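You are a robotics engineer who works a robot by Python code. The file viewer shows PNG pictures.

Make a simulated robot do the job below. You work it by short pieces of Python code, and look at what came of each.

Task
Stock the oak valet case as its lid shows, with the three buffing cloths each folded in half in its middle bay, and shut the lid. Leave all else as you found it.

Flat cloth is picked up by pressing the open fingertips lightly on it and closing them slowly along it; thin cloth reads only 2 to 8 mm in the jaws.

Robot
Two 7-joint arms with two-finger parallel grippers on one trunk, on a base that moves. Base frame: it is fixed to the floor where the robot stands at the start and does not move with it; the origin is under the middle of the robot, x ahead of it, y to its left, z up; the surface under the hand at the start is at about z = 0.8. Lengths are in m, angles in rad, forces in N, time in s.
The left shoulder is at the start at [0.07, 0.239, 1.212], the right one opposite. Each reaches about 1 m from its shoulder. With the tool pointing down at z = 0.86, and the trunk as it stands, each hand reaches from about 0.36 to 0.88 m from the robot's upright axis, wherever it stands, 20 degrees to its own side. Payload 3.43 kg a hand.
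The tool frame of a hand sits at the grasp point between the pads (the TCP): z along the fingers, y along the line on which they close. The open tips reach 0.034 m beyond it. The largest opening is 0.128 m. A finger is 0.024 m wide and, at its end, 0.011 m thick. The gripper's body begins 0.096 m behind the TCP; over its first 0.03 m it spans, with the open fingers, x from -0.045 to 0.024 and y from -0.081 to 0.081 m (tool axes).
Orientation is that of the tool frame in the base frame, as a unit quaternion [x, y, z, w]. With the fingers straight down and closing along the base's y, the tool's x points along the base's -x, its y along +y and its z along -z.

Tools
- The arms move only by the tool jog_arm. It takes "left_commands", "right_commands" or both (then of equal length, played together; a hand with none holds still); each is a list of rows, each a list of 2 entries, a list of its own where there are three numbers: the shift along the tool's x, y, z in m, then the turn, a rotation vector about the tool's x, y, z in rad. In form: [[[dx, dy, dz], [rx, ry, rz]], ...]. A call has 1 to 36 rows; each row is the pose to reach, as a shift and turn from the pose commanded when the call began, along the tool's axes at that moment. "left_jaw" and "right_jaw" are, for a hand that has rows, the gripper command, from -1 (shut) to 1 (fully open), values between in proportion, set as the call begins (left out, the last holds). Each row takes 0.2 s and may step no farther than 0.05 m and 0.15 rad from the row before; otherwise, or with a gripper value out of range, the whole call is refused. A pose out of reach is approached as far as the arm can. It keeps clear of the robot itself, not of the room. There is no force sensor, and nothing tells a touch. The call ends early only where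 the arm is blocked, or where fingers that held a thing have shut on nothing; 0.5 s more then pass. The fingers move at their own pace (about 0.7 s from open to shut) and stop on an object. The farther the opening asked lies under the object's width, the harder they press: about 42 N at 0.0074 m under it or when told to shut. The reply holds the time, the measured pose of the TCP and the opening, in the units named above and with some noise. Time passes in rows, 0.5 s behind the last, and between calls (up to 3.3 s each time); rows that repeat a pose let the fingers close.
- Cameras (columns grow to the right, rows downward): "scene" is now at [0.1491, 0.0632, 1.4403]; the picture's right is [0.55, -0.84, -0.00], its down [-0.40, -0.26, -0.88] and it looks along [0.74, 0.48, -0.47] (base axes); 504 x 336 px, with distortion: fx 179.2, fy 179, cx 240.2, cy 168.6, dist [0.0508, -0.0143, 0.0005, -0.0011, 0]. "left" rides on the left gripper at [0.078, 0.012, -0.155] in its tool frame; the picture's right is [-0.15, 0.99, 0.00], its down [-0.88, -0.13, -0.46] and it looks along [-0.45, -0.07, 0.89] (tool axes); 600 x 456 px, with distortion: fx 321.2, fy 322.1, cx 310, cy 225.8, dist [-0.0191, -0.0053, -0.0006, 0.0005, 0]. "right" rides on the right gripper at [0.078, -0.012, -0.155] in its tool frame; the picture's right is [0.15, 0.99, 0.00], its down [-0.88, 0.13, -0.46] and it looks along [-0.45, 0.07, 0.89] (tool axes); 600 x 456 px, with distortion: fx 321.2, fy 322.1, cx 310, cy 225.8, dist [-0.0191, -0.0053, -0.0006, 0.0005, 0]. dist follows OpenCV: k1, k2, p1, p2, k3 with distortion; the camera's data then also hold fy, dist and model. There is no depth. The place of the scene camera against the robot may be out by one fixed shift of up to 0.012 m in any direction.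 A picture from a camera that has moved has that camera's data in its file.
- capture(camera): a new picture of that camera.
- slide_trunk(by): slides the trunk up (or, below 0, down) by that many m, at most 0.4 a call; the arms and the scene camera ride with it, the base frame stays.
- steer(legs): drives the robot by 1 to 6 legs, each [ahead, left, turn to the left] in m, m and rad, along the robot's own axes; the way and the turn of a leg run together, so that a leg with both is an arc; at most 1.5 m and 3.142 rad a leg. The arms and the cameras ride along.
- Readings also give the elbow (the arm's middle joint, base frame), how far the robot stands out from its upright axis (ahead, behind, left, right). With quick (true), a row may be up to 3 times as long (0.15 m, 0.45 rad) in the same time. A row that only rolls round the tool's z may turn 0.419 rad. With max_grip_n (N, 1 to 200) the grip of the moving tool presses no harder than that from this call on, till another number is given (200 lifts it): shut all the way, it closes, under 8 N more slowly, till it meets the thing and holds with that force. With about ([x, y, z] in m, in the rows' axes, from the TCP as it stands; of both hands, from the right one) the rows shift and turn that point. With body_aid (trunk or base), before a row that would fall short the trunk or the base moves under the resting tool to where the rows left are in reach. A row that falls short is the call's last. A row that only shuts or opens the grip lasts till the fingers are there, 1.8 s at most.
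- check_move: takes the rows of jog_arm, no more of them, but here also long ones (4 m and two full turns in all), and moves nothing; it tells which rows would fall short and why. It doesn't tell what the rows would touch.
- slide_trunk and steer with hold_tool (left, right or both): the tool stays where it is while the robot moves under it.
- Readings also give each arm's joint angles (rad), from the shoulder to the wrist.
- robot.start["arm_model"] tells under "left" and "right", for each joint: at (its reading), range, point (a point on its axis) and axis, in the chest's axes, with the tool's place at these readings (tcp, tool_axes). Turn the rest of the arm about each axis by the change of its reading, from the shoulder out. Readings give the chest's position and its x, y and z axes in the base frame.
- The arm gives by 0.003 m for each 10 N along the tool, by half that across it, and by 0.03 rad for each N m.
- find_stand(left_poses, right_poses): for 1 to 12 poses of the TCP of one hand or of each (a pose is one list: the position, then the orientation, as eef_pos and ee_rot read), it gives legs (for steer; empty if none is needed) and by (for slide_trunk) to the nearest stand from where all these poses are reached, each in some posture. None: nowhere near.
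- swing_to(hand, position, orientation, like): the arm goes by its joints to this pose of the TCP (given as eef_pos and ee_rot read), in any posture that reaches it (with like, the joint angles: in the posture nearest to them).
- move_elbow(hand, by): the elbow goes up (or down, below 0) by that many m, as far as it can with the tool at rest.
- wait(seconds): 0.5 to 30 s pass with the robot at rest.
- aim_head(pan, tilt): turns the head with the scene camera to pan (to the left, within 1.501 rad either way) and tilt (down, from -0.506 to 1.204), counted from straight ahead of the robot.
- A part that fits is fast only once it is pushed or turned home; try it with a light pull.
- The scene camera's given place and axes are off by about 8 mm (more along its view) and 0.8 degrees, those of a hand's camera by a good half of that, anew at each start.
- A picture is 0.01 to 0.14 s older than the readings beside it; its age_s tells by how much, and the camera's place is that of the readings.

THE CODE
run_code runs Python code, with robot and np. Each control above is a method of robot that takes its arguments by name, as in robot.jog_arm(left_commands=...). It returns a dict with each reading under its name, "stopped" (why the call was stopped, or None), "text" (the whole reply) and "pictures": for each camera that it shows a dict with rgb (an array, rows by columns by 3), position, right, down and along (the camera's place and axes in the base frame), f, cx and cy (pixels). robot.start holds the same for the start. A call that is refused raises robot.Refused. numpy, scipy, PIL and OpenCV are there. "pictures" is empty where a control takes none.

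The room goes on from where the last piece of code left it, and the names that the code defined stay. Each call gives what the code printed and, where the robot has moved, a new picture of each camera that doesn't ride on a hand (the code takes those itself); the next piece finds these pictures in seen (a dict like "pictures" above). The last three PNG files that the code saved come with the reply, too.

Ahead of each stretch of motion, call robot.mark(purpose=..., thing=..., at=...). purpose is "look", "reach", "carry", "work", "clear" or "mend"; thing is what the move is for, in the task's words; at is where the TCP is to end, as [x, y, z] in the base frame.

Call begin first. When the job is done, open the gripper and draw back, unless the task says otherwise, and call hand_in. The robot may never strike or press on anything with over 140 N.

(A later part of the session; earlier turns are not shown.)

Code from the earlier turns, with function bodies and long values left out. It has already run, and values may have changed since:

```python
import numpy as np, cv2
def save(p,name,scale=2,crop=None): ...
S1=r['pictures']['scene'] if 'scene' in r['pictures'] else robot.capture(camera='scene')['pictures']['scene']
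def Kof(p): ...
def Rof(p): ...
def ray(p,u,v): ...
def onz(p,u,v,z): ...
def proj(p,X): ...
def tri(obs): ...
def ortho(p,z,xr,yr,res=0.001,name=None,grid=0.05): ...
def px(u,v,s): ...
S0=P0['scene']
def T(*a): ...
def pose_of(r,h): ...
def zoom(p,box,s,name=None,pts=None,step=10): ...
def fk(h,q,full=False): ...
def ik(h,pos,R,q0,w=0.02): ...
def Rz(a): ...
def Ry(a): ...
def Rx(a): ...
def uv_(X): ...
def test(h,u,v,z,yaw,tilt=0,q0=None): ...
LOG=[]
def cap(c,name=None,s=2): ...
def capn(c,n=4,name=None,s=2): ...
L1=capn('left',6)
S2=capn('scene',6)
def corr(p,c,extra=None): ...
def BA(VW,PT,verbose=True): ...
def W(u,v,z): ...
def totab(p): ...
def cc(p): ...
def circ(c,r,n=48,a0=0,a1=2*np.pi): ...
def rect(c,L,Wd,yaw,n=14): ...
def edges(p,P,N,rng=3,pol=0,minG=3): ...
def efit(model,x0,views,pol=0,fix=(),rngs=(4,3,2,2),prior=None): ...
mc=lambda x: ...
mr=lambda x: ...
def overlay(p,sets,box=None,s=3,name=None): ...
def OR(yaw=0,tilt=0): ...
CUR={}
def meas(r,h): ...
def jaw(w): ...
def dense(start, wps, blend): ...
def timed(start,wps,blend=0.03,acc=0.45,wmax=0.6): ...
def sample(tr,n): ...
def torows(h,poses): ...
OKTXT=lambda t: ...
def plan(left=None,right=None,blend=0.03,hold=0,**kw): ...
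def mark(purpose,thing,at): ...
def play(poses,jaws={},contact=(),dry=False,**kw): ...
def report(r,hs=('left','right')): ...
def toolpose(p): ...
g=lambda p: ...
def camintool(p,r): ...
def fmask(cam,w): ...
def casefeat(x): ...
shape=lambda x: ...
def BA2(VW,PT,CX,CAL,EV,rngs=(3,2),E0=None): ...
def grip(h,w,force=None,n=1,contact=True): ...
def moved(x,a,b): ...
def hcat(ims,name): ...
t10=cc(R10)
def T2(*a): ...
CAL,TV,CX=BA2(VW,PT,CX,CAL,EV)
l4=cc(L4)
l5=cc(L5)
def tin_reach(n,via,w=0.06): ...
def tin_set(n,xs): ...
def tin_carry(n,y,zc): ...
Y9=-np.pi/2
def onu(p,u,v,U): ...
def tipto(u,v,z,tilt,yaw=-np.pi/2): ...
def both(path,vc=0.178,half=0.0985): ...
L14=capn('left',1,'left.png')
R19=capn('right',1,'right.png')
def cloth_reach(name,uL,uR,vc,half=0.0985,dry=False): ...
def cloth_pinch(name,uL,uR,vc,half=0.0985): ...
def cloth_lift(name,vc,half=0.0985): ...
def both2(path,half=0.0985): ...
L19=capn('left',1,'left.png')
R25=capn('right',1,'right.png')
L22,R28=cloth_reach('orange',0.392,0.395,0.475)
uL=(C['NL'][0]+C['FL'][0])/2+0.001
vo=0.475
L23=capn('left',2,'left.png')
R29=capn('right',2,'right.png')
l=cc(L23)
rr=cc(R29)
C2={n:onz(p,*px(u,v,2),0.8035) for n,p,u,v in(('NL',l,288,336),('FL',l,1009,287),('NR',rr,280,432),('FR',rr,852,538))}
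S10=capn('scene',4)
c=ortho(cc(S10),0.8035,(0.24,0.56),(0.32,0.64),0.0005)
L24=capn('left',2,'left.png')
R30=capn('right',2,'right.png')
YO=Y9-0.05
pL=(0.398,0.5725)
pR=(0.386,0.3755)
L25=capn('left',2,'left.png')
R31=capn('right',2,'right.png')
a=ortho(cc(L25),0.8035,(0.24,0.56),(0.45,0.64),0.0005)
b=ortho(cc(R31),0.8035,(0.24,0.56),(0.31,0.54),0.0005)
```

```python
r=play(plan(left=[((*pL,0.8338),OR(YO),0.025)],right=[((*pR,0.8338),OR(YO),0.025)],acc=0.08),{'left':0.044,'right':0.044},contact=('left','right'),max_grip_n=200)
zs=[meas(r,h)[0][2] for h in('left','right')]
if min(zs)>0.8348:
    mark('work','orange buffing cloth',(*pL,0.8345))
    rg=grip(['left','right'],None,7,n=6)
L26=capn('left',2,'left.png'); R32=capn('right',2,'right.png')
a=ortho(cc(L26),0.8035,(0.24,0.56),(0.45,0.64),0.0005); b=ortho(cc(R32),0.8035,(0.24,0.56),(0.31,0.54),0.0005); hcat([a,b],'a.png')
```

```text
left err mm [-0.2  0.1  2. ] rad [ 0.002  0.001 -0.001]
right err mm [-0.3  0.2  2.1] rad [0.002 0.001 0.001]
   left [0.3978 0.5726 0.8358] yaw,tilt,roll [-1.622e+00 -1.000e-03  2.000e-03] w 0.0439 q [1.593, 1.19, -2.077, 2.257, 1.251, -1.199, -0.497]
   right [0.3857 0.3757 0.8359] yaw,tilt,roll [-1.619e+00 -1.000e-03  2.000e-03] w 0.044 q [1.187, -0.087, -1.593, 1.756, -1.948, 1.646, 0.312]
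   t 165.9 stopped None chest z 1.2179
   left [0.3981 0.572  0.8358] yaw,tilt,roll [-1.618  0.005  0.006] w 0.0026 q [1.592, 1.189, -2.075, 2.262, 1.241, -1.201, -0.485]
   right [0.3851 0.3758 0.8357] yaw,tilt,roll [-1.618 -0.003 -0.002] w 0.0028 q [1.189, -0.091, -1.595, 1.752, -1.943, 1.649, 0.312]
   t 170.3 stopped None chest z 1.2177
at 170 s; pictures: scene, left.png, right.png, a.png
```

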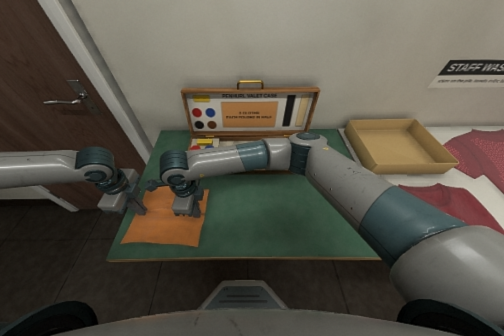

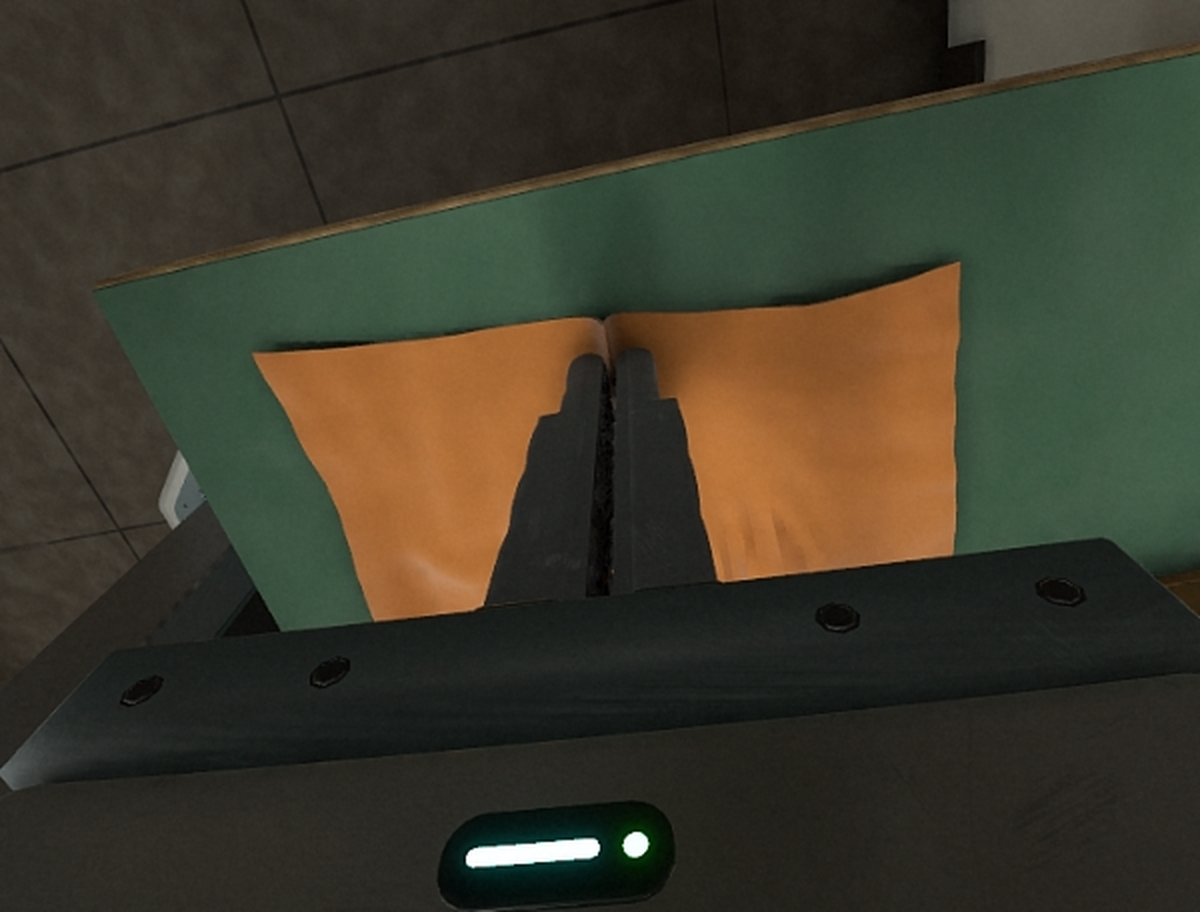

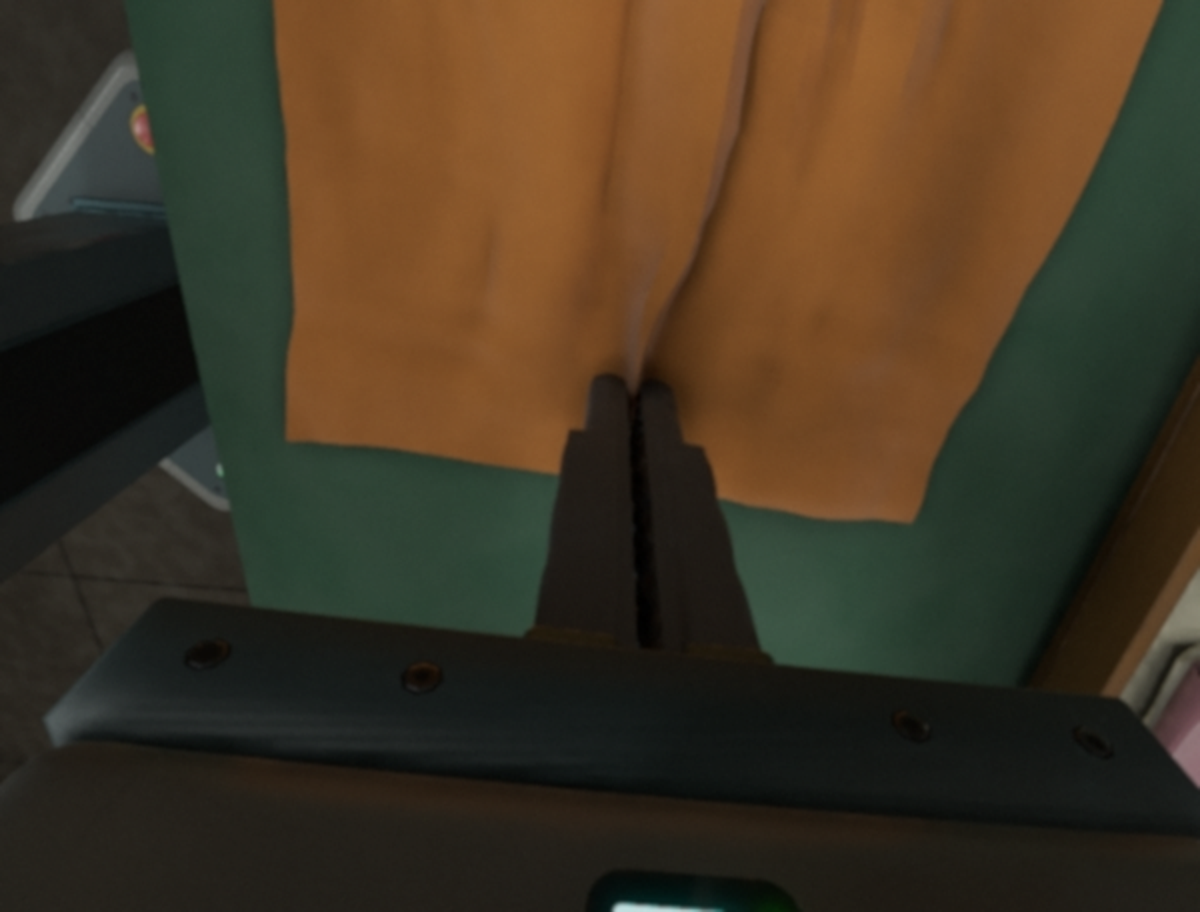

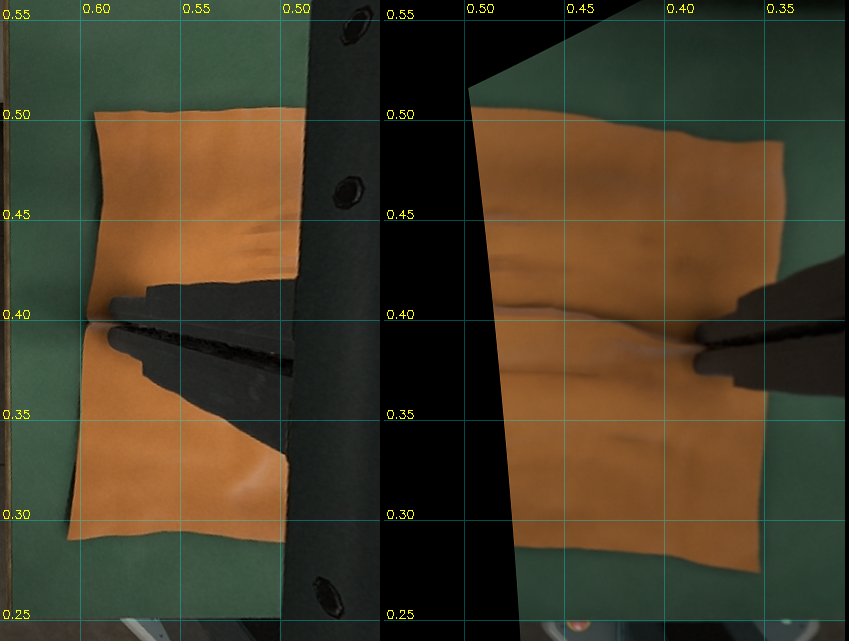

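```python
mark('work','orange buffing cloth',(0.40,0.5725,0.995))
a=CUR['left'][0]; b=CUR['right'][0]
pl=plan(left=[((a[0],a[1],0.87),OR(YO),0.05),((0.396,0.5725,0.995),OR(Y9),0.08)],right=[((b[0],b[1],0.87),OR(YO),0.05),((0.396,0.3753,0.995),OR(Y9),0.08)],acc=0.2)
r=play(pl,{'left':0,'right':0},max_grip_n=20)
L27=capn('left',1,'left.png'); R33=capn('right',1,'right.png'); S13=capn('scene',3); zoom(S13,(80,130,240,270),7,'scene.png',step=20)
```

```text
left err mm [-0.8  0.3 -0.6] rad [-0.003  0.    -0.005]
right err mm [ 0.2 -0.2  0. ] rad [ 0.002  0.001 -0.005]
   left [0.3952 0.5728 0.9944] yaw,tilt,roll [-1.575 -0.    -0.003] w 0.0025 q [1.909, 1.265, -1.915, 2.351, 1.625, -1.484, -0.511]
   right [0.3962 0.3751 0.995 ] yaw,tilt,roll [-1.575e+00 -1.000e-03  2.000e-03] w 0.0025 q [1.497, -0.101, -1.459, 1.808, -1.616, 1.7, 0.337]
   t 173.6 stopped None chest z 1.2171
at 174 s; pictures: scene, left.png, right.png, scene.png
```

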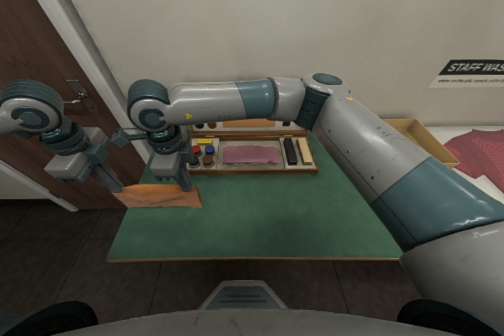

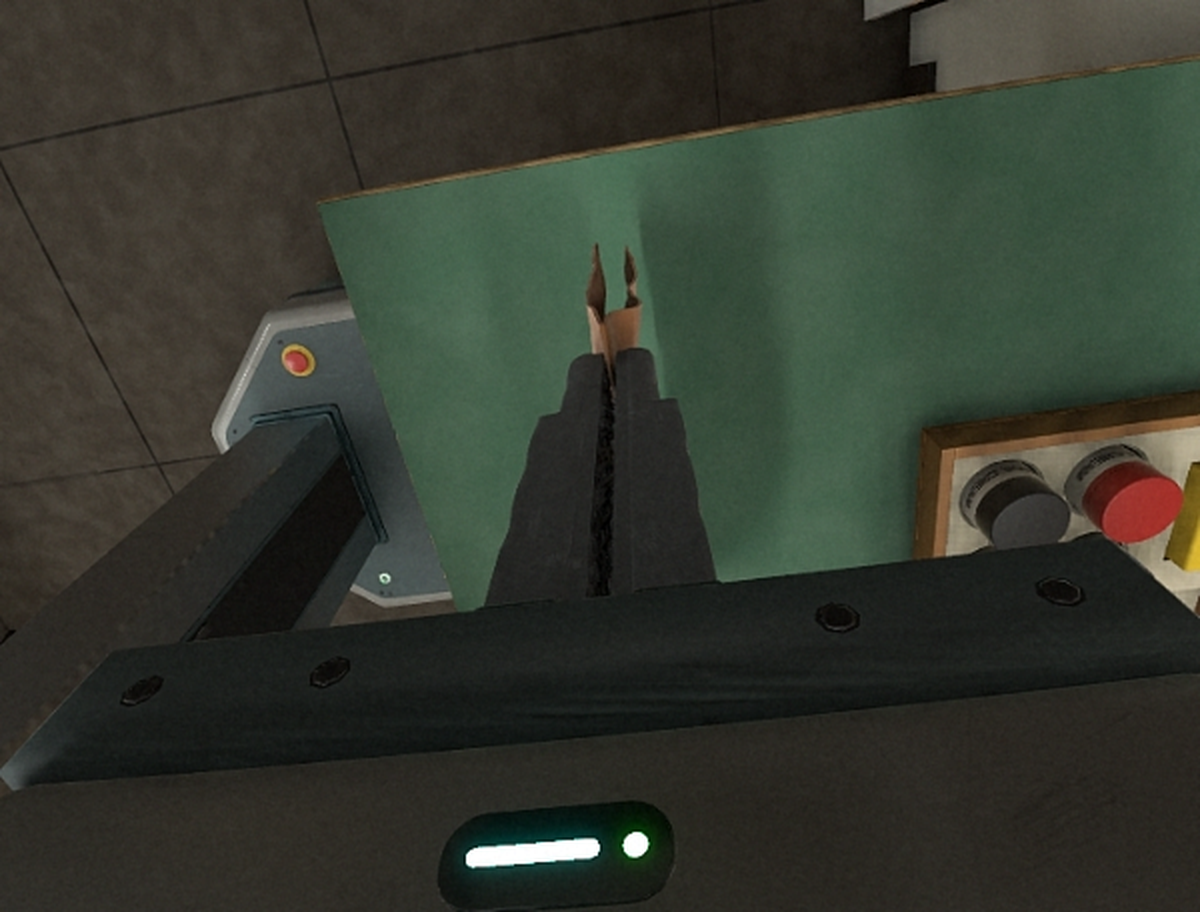

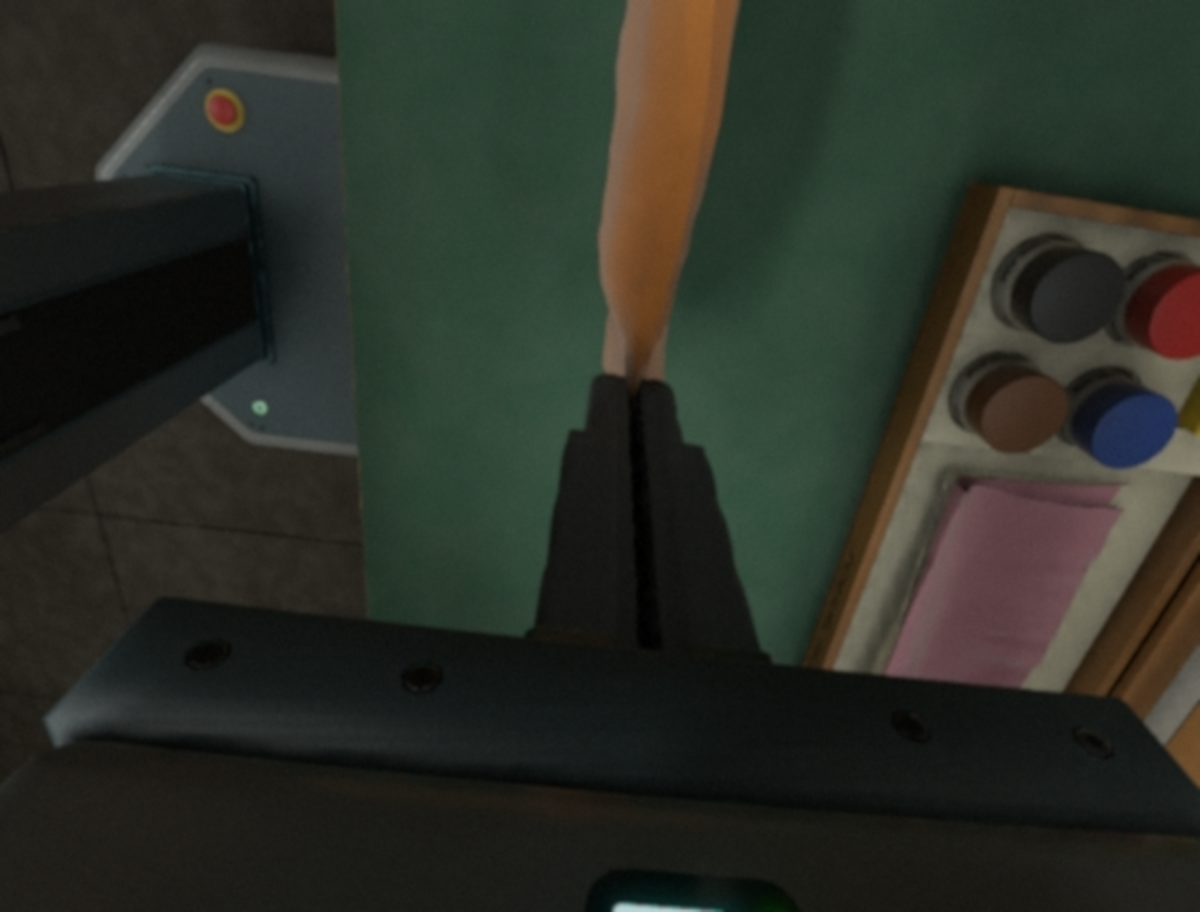

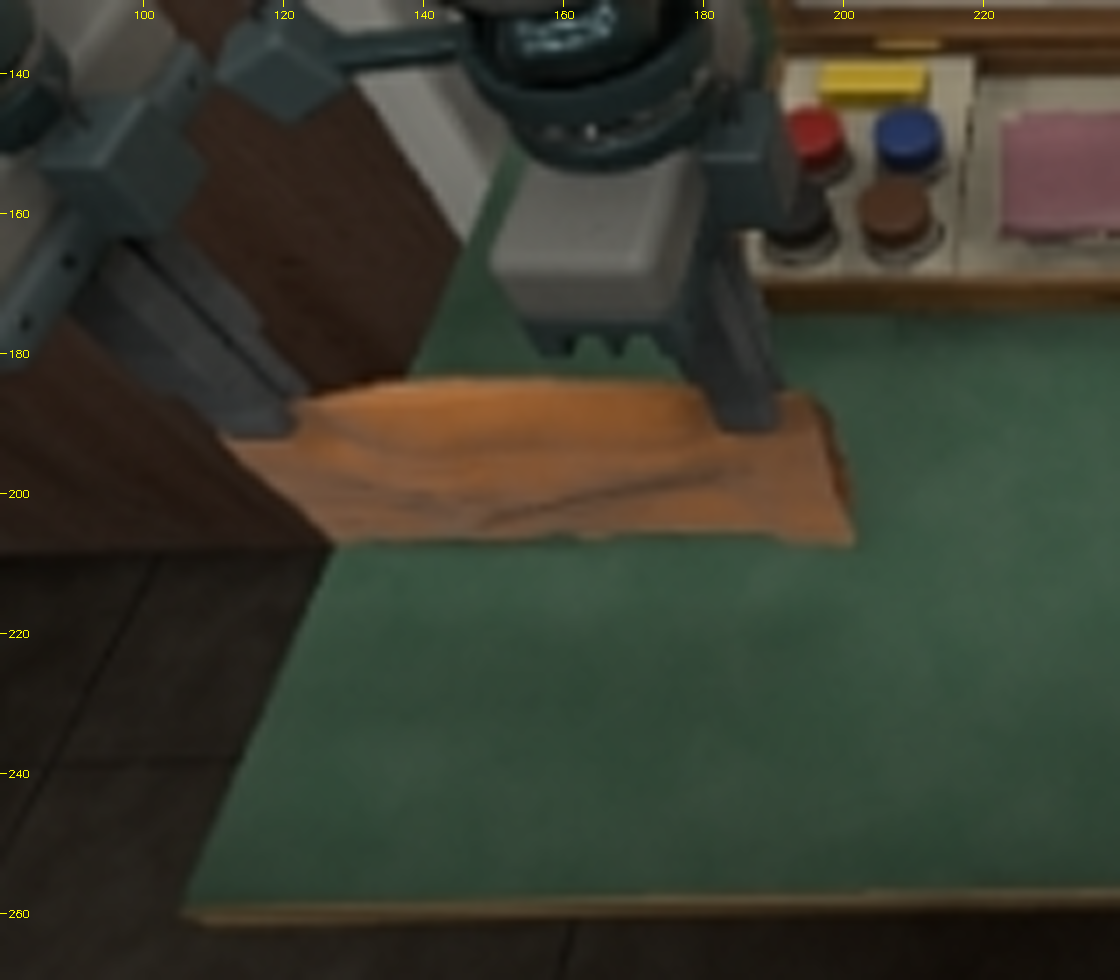

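```python
vc=0.178
mark('carry','orange buffing cloth',tipto(0.619,vc+0.0985,0.837,0.5)[0])
pl=plan(**both2([(0.53,0.24,0.988,0.15,0.15),(0.722,vc,0.975,0.45,0.15),(0.733,vc,0.947,0.45,0.06)]),blend=0.05,acc=0.2)
r=play(pl)
L28=capn('left',1); R34=capn('right',1)
assert min(r['left_gripper_width'],r['right_gripper_width'])>0.0015 and not r['stopped']
pl=plan(**both([(0.723,0.932,0.45,0.05),(0.697,0.905,0.47,0.06),(0.655,0.864,0.5,0.06),(0.619,0.837,0.5,0.05)],vc=vc),blend=0.015,acc=0.2)
r=play(pl)
L29=capn('left',2,'left.png'); R35=capn('right',2,'right.png')
hcat([L28['rgb'],R34['rgb']],'a.png')
```

```text
left err mm [ 1.   1.5 -0.3] rad [ 0.007 -0.005  0.007]
right err mm [ 1.1  0.7 -0.4] rad [-0.001  0.001  0.003]
   left [0.7192 0.278  0.9773] yaw,tilt,roll [-1.563  0.455  0.01 ] w 0.0024 q [1.728, 0.351, -1.88, 1.581, 1.255, -1.183, -0.232]
   right [0.7193 0.0802 0.9772] yaw,tilt,roll [-1.567e+00  4.490e-01  1.000e-03] w 0.0025 q [1.475, 0.51, -1.491, 1.641, -2.065, 1.417, -0.421]
   t 179.5 stopped None chest z 1.2173
left err mm [-0.2  0.3  1.2] rad [-0.002  0.006 -0.003]
right err mm [-0.8  0.2 -0.3] rad [ 0.002 -0.     0.001]
   left [0.6025 0.2768 0.868 ] yaw,tilt,roll [-1.574  0.494 -0.004] w 0.0024 q [1.573, 0.403, -1.974, 1.946, 0.888, -1.241, 0.183]
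   right [0.6019 0.0797 0.8665] yaw,tilt,roll [-1.57   0.5    0.002] w 0.0025 q [1.279, 0.607, -1.602, 2.016, -2.377, 1.433, -0.093]
   t 183.9 stopped None chest z 1.2172
at 184 s; pictures: scene, left.png, right.png, a.png
```

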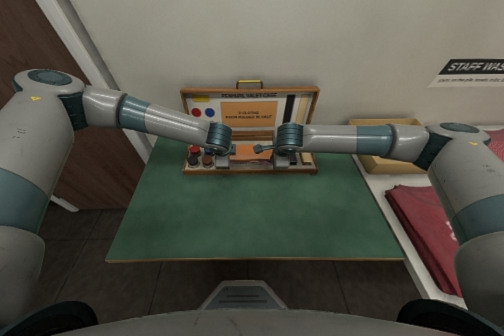

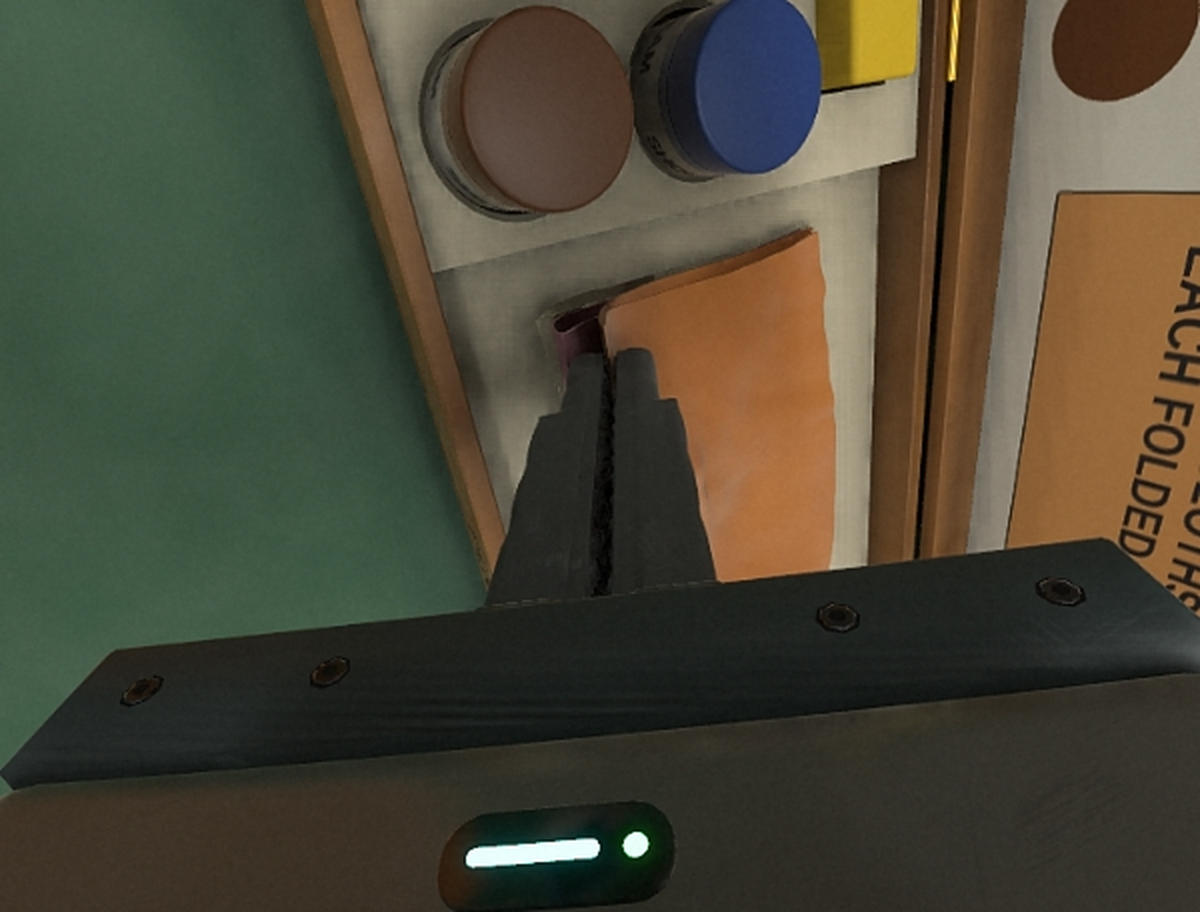

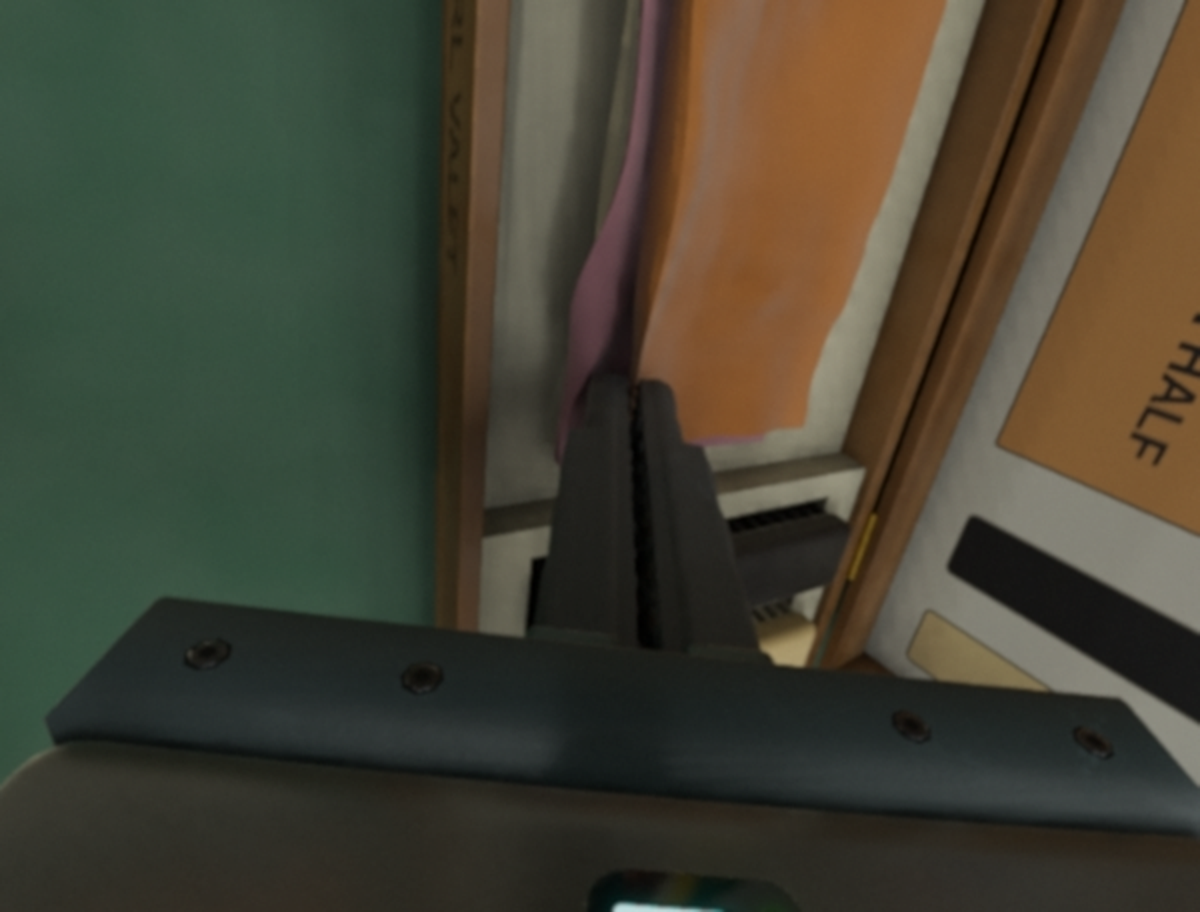

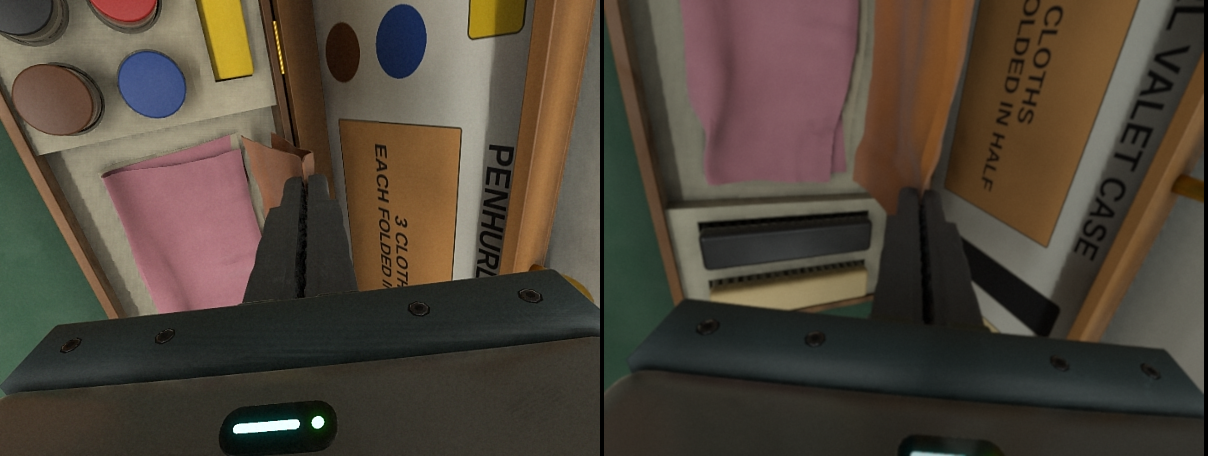

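```python
mark('clear','orange buffing cloth',tipto(0.59,vc+0.0985,0.93,0.3)[0])
rg=grip(['left','right'],0.028)
pl=plan(**both([(0.609,0.867,0.47,0.06),(0.59,0.93,0.3,0.12)],vc=vc),blend=0.015,acc=0.3)
r=play(pl)
L30=capn('left',2,'left.png'); R36=capn('right',2,'right.png'); S14=capn('scene',4); zoom(S14,(170,70,330,190),7,'scene.png',step=10)
```

```text
left [0.6025 0.2765 0.868 ] yaw,tilt,roll [-1.576  0.492 -0.003] w 0.0284 q [1.574, 0.401, -1.974, 1.946, 0.892, -1.241, 0.182]
   right [0.6018 0.0802 0.8664] yaw,tilt,roll [-1.569  0.502  0.004] w 0.0286 q [1.279, 0.607, -1.602, 2.014, -2.377, 1.433, -0.091]
   t 184.5 stopped None chest z 1.2172
left err mm [ 0.2 -0.4 -0.6] rad [-0.002 -0.001  0.002]
right err mm [0.1 0.6 0. ] rad [0.004 0.001 0.003]
   left [0.5801 0.2761 0.9619] yaw,tilt,roll [-1.569e+00  3.010e-01 -1.000e-03] w 0.0284 q [1.749, 0.426, -1.876, 1.951, 1.321, -1.285, 0.009]
   right [0.58   0.0801 0.9625] yaw,tilt,roll [-1.568  0.299  0.005] w 0.0286 q [1.45, 0.606, -1.489, 2.016, -1.953, 1.569, -0.176]
   t 186.7 stopped None chest z 1.2168
at 187 s; pictures: scene, left.png, right.png, scene.png
```

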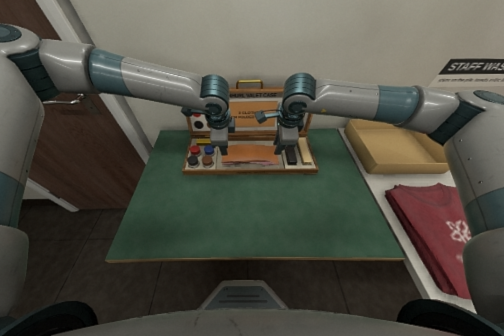

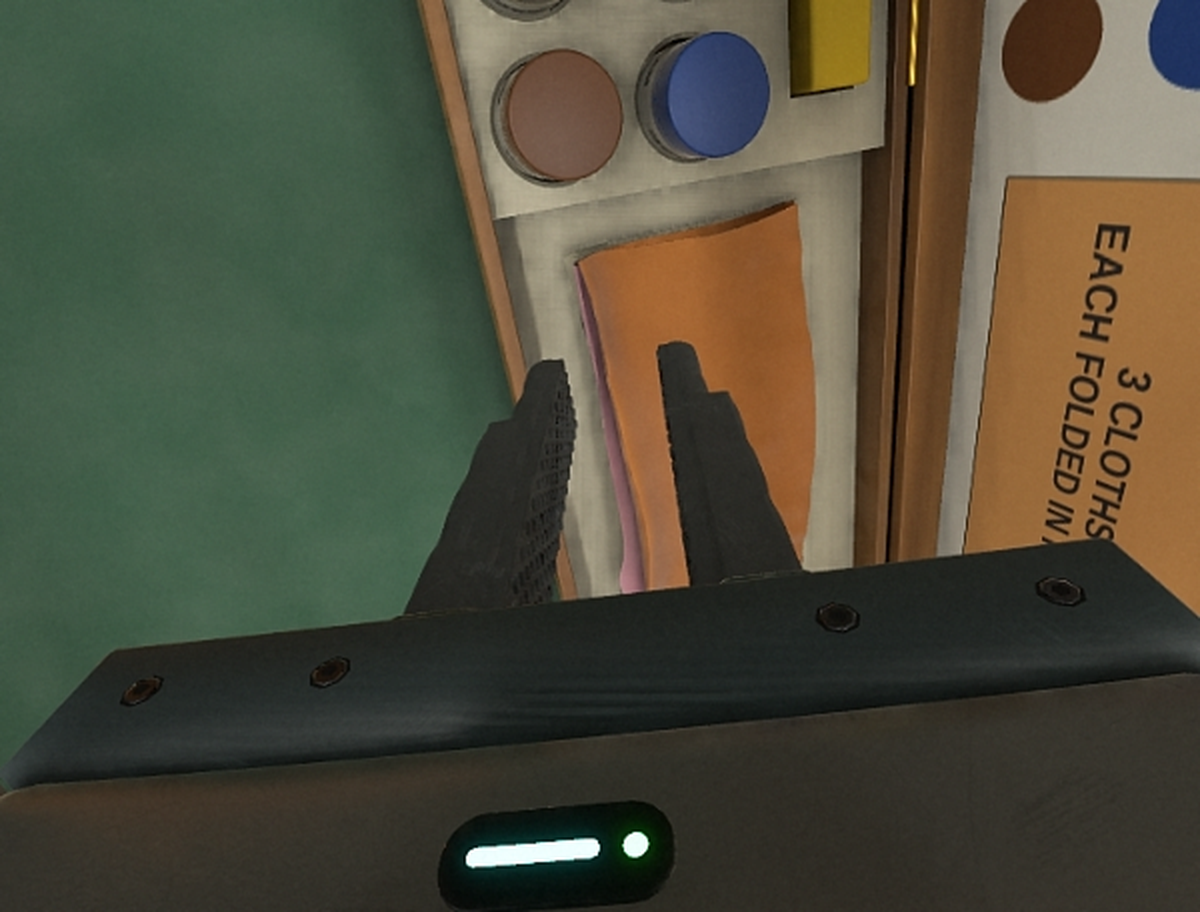

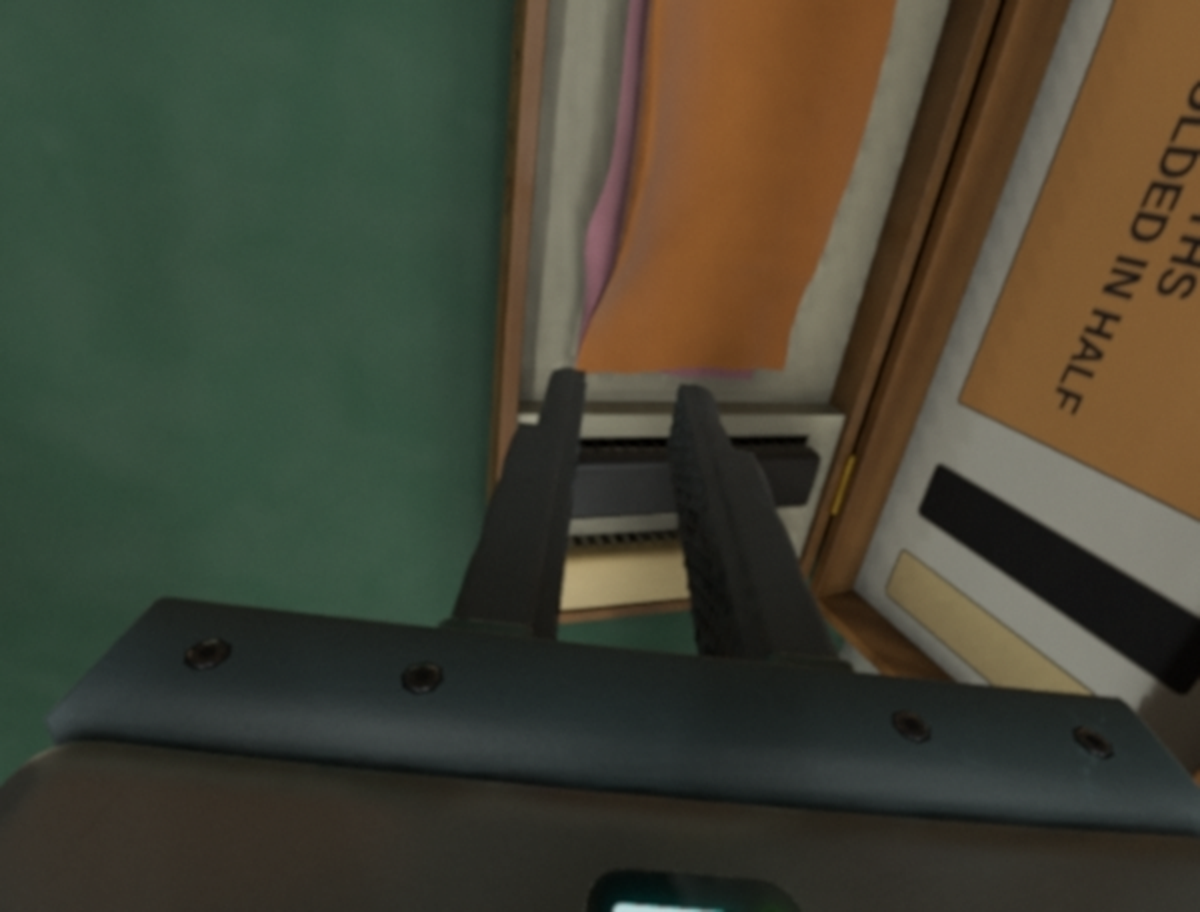

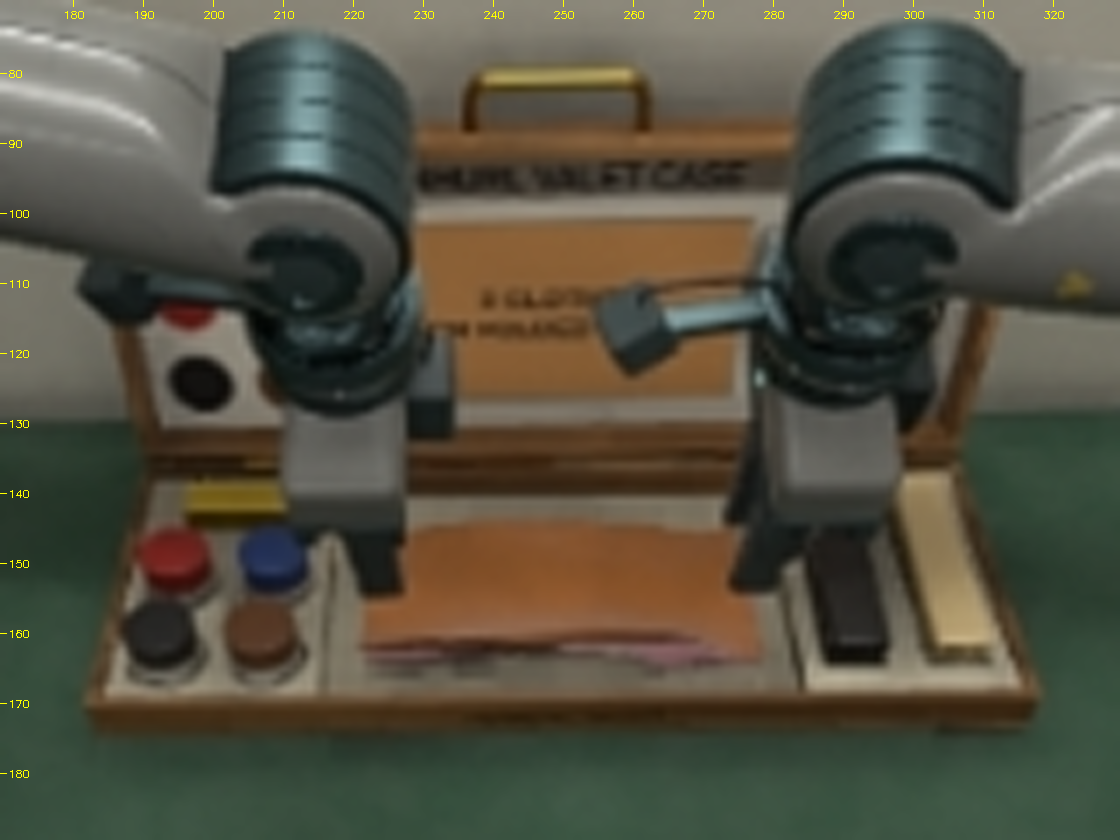

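```python
l14=cc(L14); l30=cc(L30); l19=cc(L19); r19=cc(R19); r25=cc(R25); s14=cc(S14)
print('hinge pin end',T2((TV['L2'],37,398),(l4,535,483),(l5,524,523),(l14,544,137),(l30,912,86),(TV['L0'],672,466)))
print('hinge pin other end',T2((TV['L2'],145,397),(l4,640,470),(l5,640,509),(l14,526,25),(TV['L0'],723,451)))
l6=[p for p in LOG if p['cam']=='left']
print('table back left corner',T2((TV['L2'],777,542),(l4,1188,530),(TV['L0'],1041,424),(TV['R1'],1108,564)))
print('table back right corner',T2((t10,682,598),(TV['R0'],503,517)))
ims=[zoom(S0,(245,160,285,185),12,step=5),zoom(S1,(210,58,250,83),12,step=5),zoom(S2,(230,72,270,97),12,step=5)]
hcat(ims,'a.png')
hcat([zoom(R19,(480,100,600,300),4),zoom(L14,(480,150,600,350),4),zoom(L19,(480,150,600,350),4)],'b.png')
```

```text
hinge pin end (array([0.7745, 0.3478, 0.8323]), [0.0003, 0.0004, 0.0005, 0.0007, 0.0005, 0.0008])
hinge pin other end (array([0.7752, 0.3881, 0.8317]), [0.0009, 0.0002, 0.0005, 0.001, 0.0009])
table back left corner (array([0.8567, 0.6339, 0.8009]), [0.0012, 0.0015, 0.0007, 0.0023])
table back right corner (array([ 0.8578, -0.2772,  0.8083]), [0.0007, 0.0007])
at 187 s; pictures: a.png, b.png
```

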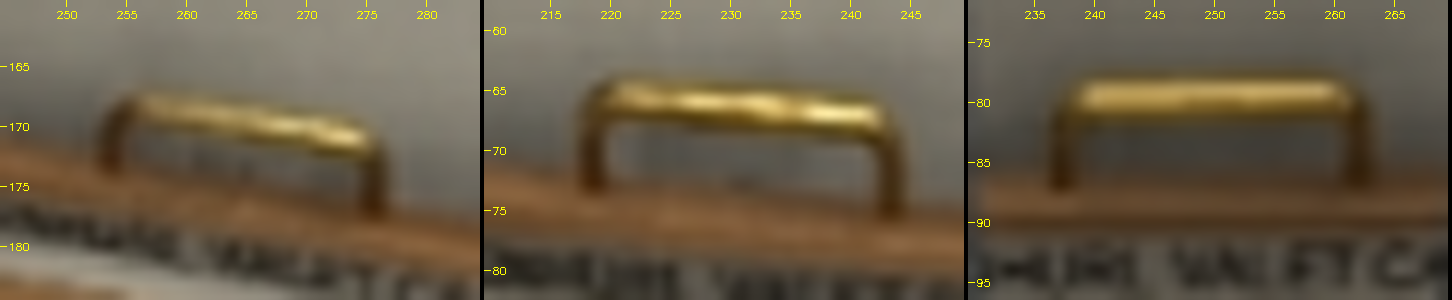

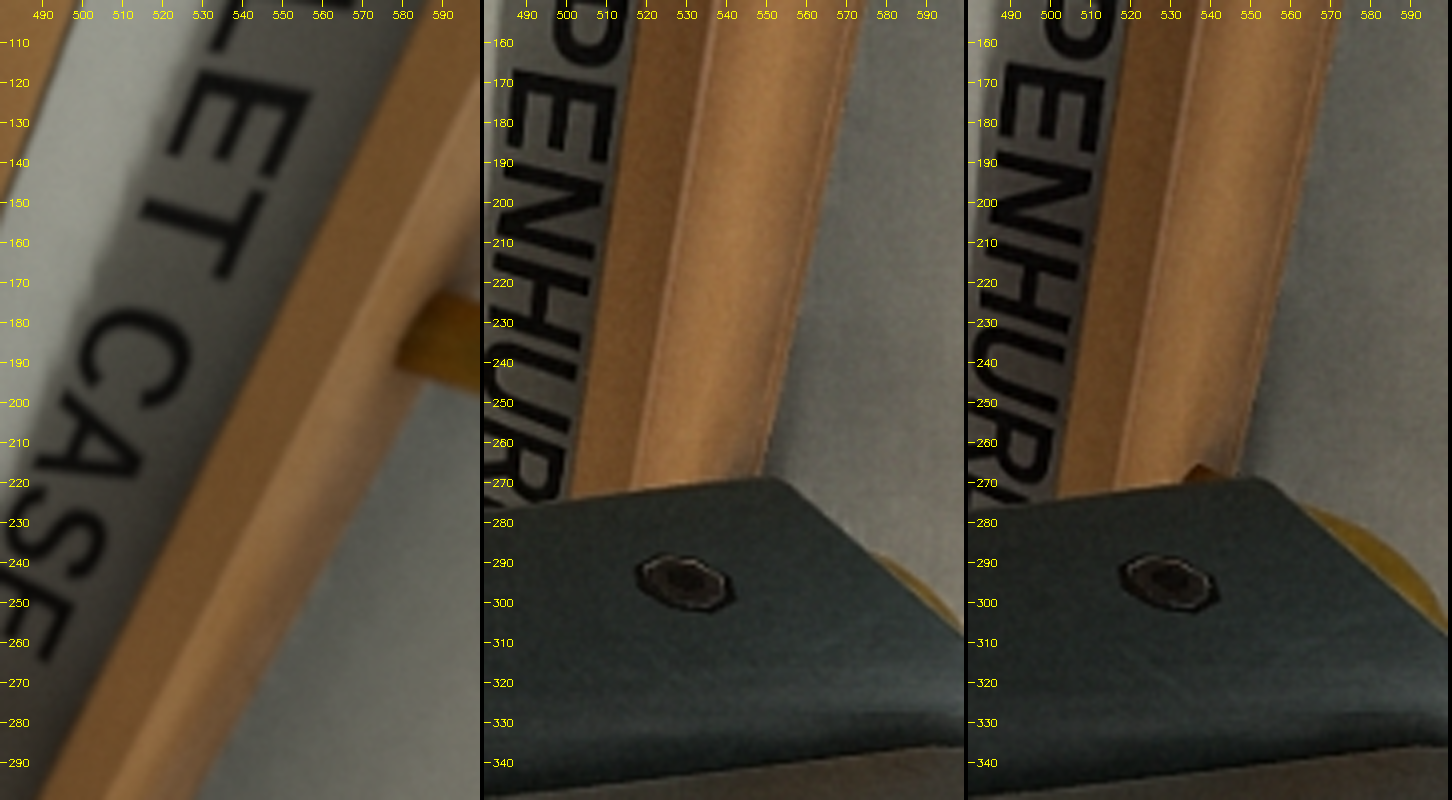

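```python
def T1(*a):
    X,e=tri(list(a)); return X.round(4),e
print('right post foot',T1((r19,585.5,184),(TV['S2'],262,86.8),(TV['S1'],243.4,75.3),(TV['S0'],275.7,177.3)))
print('right post foot (R,S2)',T1((r19,585.5,184),(TV['S2'],262,86.8)))
print('left post foot',T1((TV['S2'],237.3,87),(TV['S1'],218.6,73),(TV['S0'],253.6,173.5)))
print('bar mid',T1((TV['S2'],249.7,79.8),(TV['S1'],231,66.5),(TV['S0'],265,169.8)))
# lid edges as lines along v: intersect left-camera and scene rays in the u-z plane
def uz(a,b):
    (o1,d1),(o2,d2)=ray(*a),ray(*b); A=np.array([d1[[0,2]],-d2[[0,2]]]).T; t=np.linalg.solve(A,(o2-o1)[[0,2]]); return (o1+t[0]*d1).round(4)
print('lid front outer edge',uz((l14,529,200),(TV['S2'],225,89.5)),uz((l14,529,200),(r19,541,230)))
print('lid back top edge',uz((l14,563,200),(TV['S2'],225,86)),uz((l14,563,200),(r19,567,230)))
print('wall foot L1',[onz(TV['L1'],*px(u,v,2),0.0).round(3) for u,v in((575,366),(628,361),(700,328),(1000,287))])
print('wall foot S2',[onz(TV['S2'],*px(u,v,3),0.0).round(3) for u,v in((20,622),(120,618),(300,627))])
save(L1,'a.png',4,(260,140,400,230)); save(L22,'b.png',4,(420,0,600,80))
```

```text
right post foot (array([0.822 , 0.1282, 1.0405]), [0.0023, 0.0022, 0.0006, 0.0021])
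right post foot (R,S2) (array([0.8085, 0.13  , 1.0456]), [0.0019, 0.0019])
left post foot (array([0.8295, 0.2298, 1.0365]), [0.001, 0.0008, 0.0016])
bar mid (array([0.838 , 0.1801, 1.0608]), [0.001, 0.0008, 0.0015])
lid front outer edge [0.8182 0.2775 1.0314] [0.8045 0.2844 1.0395]
lid back top edge [0.825  0.2788 1.0422] [0.8317 0.2757 1.0389]
wall foot L1 [array([0.853, 0.542, 0.   ]), array([0.858, 0.652, 0.   ]), array([0.809, 0.805, 0.   ]), array([0.808, 1.397, 0.   ])]
wall foot S2 [array([0.828, 2.166, 0.   ]), array([0.837, 1.902, 0.   ]), array([ 0.802,  1.399, -0.   ])]
at 187 s; pictures: a.png, b.png
```

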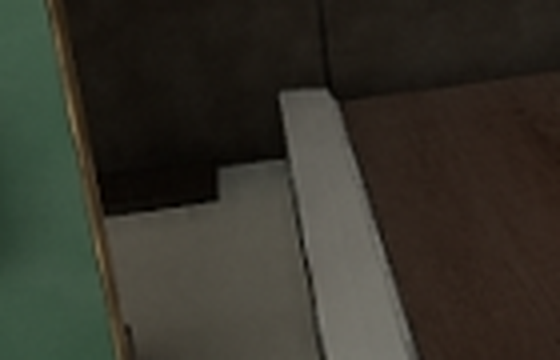

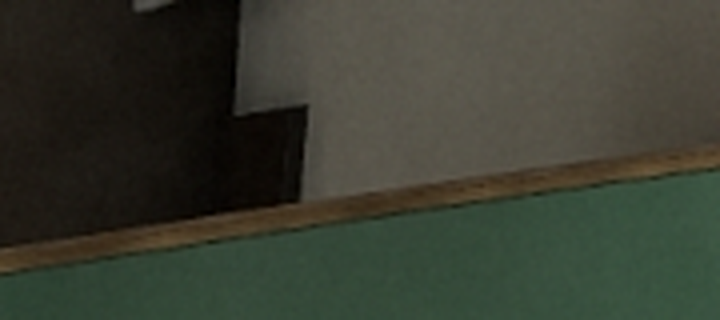

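```python
BAR=np.array([0.827,0.179,1.066]); T0=0.75
zd=OR(Y9,T0)[:,2]
tip=BAR-0.035*zd
mark('reach','valet case lid handle',BAR-0.024*zd)
pl=plan(left=[(*tipto(0.735,0.19,1.10,0.7),0.16),(*tipto(*tip,T0),0.08)],right=[((0.45,-0.14,1.01),OR(Y9,0.1),0.18)],blend=0.03)
r=play(pl,{'left':0.026},max_grip_n=200)
L31=capn('left',3,'left.png'); S15=capn('scene',4); zoom(S15,(170,60,330,190),7,'scene.png',step=10)
```

```text
left err mm [-0.3 -0.9  0.6] rad [0.004 0.001 0.003]
right err mm [-0.6 -0.5  0.6] rad [-0.005 -0.005 -0.005]
   left [0.7797 0.1781 1.1171] yaw,tilt,roll [-1.566  0.749  0.008] w 0.0254 q [1.859, 0.141, -1.82, 1.393, 1.145, -1.21, -0.182]
   right [ 0.4494 -0.1405  1.0106] yaw,tilt,roll [-1.575  0.105 -0.006] w 0.0286 q [1.515, 1.201, -1.403, 2.283, -1.611, 1.627, -0.489]
   t 189.9 stopped None chest z 1.2168
at 190 s; pictures: scene, left.png, scene.png
```

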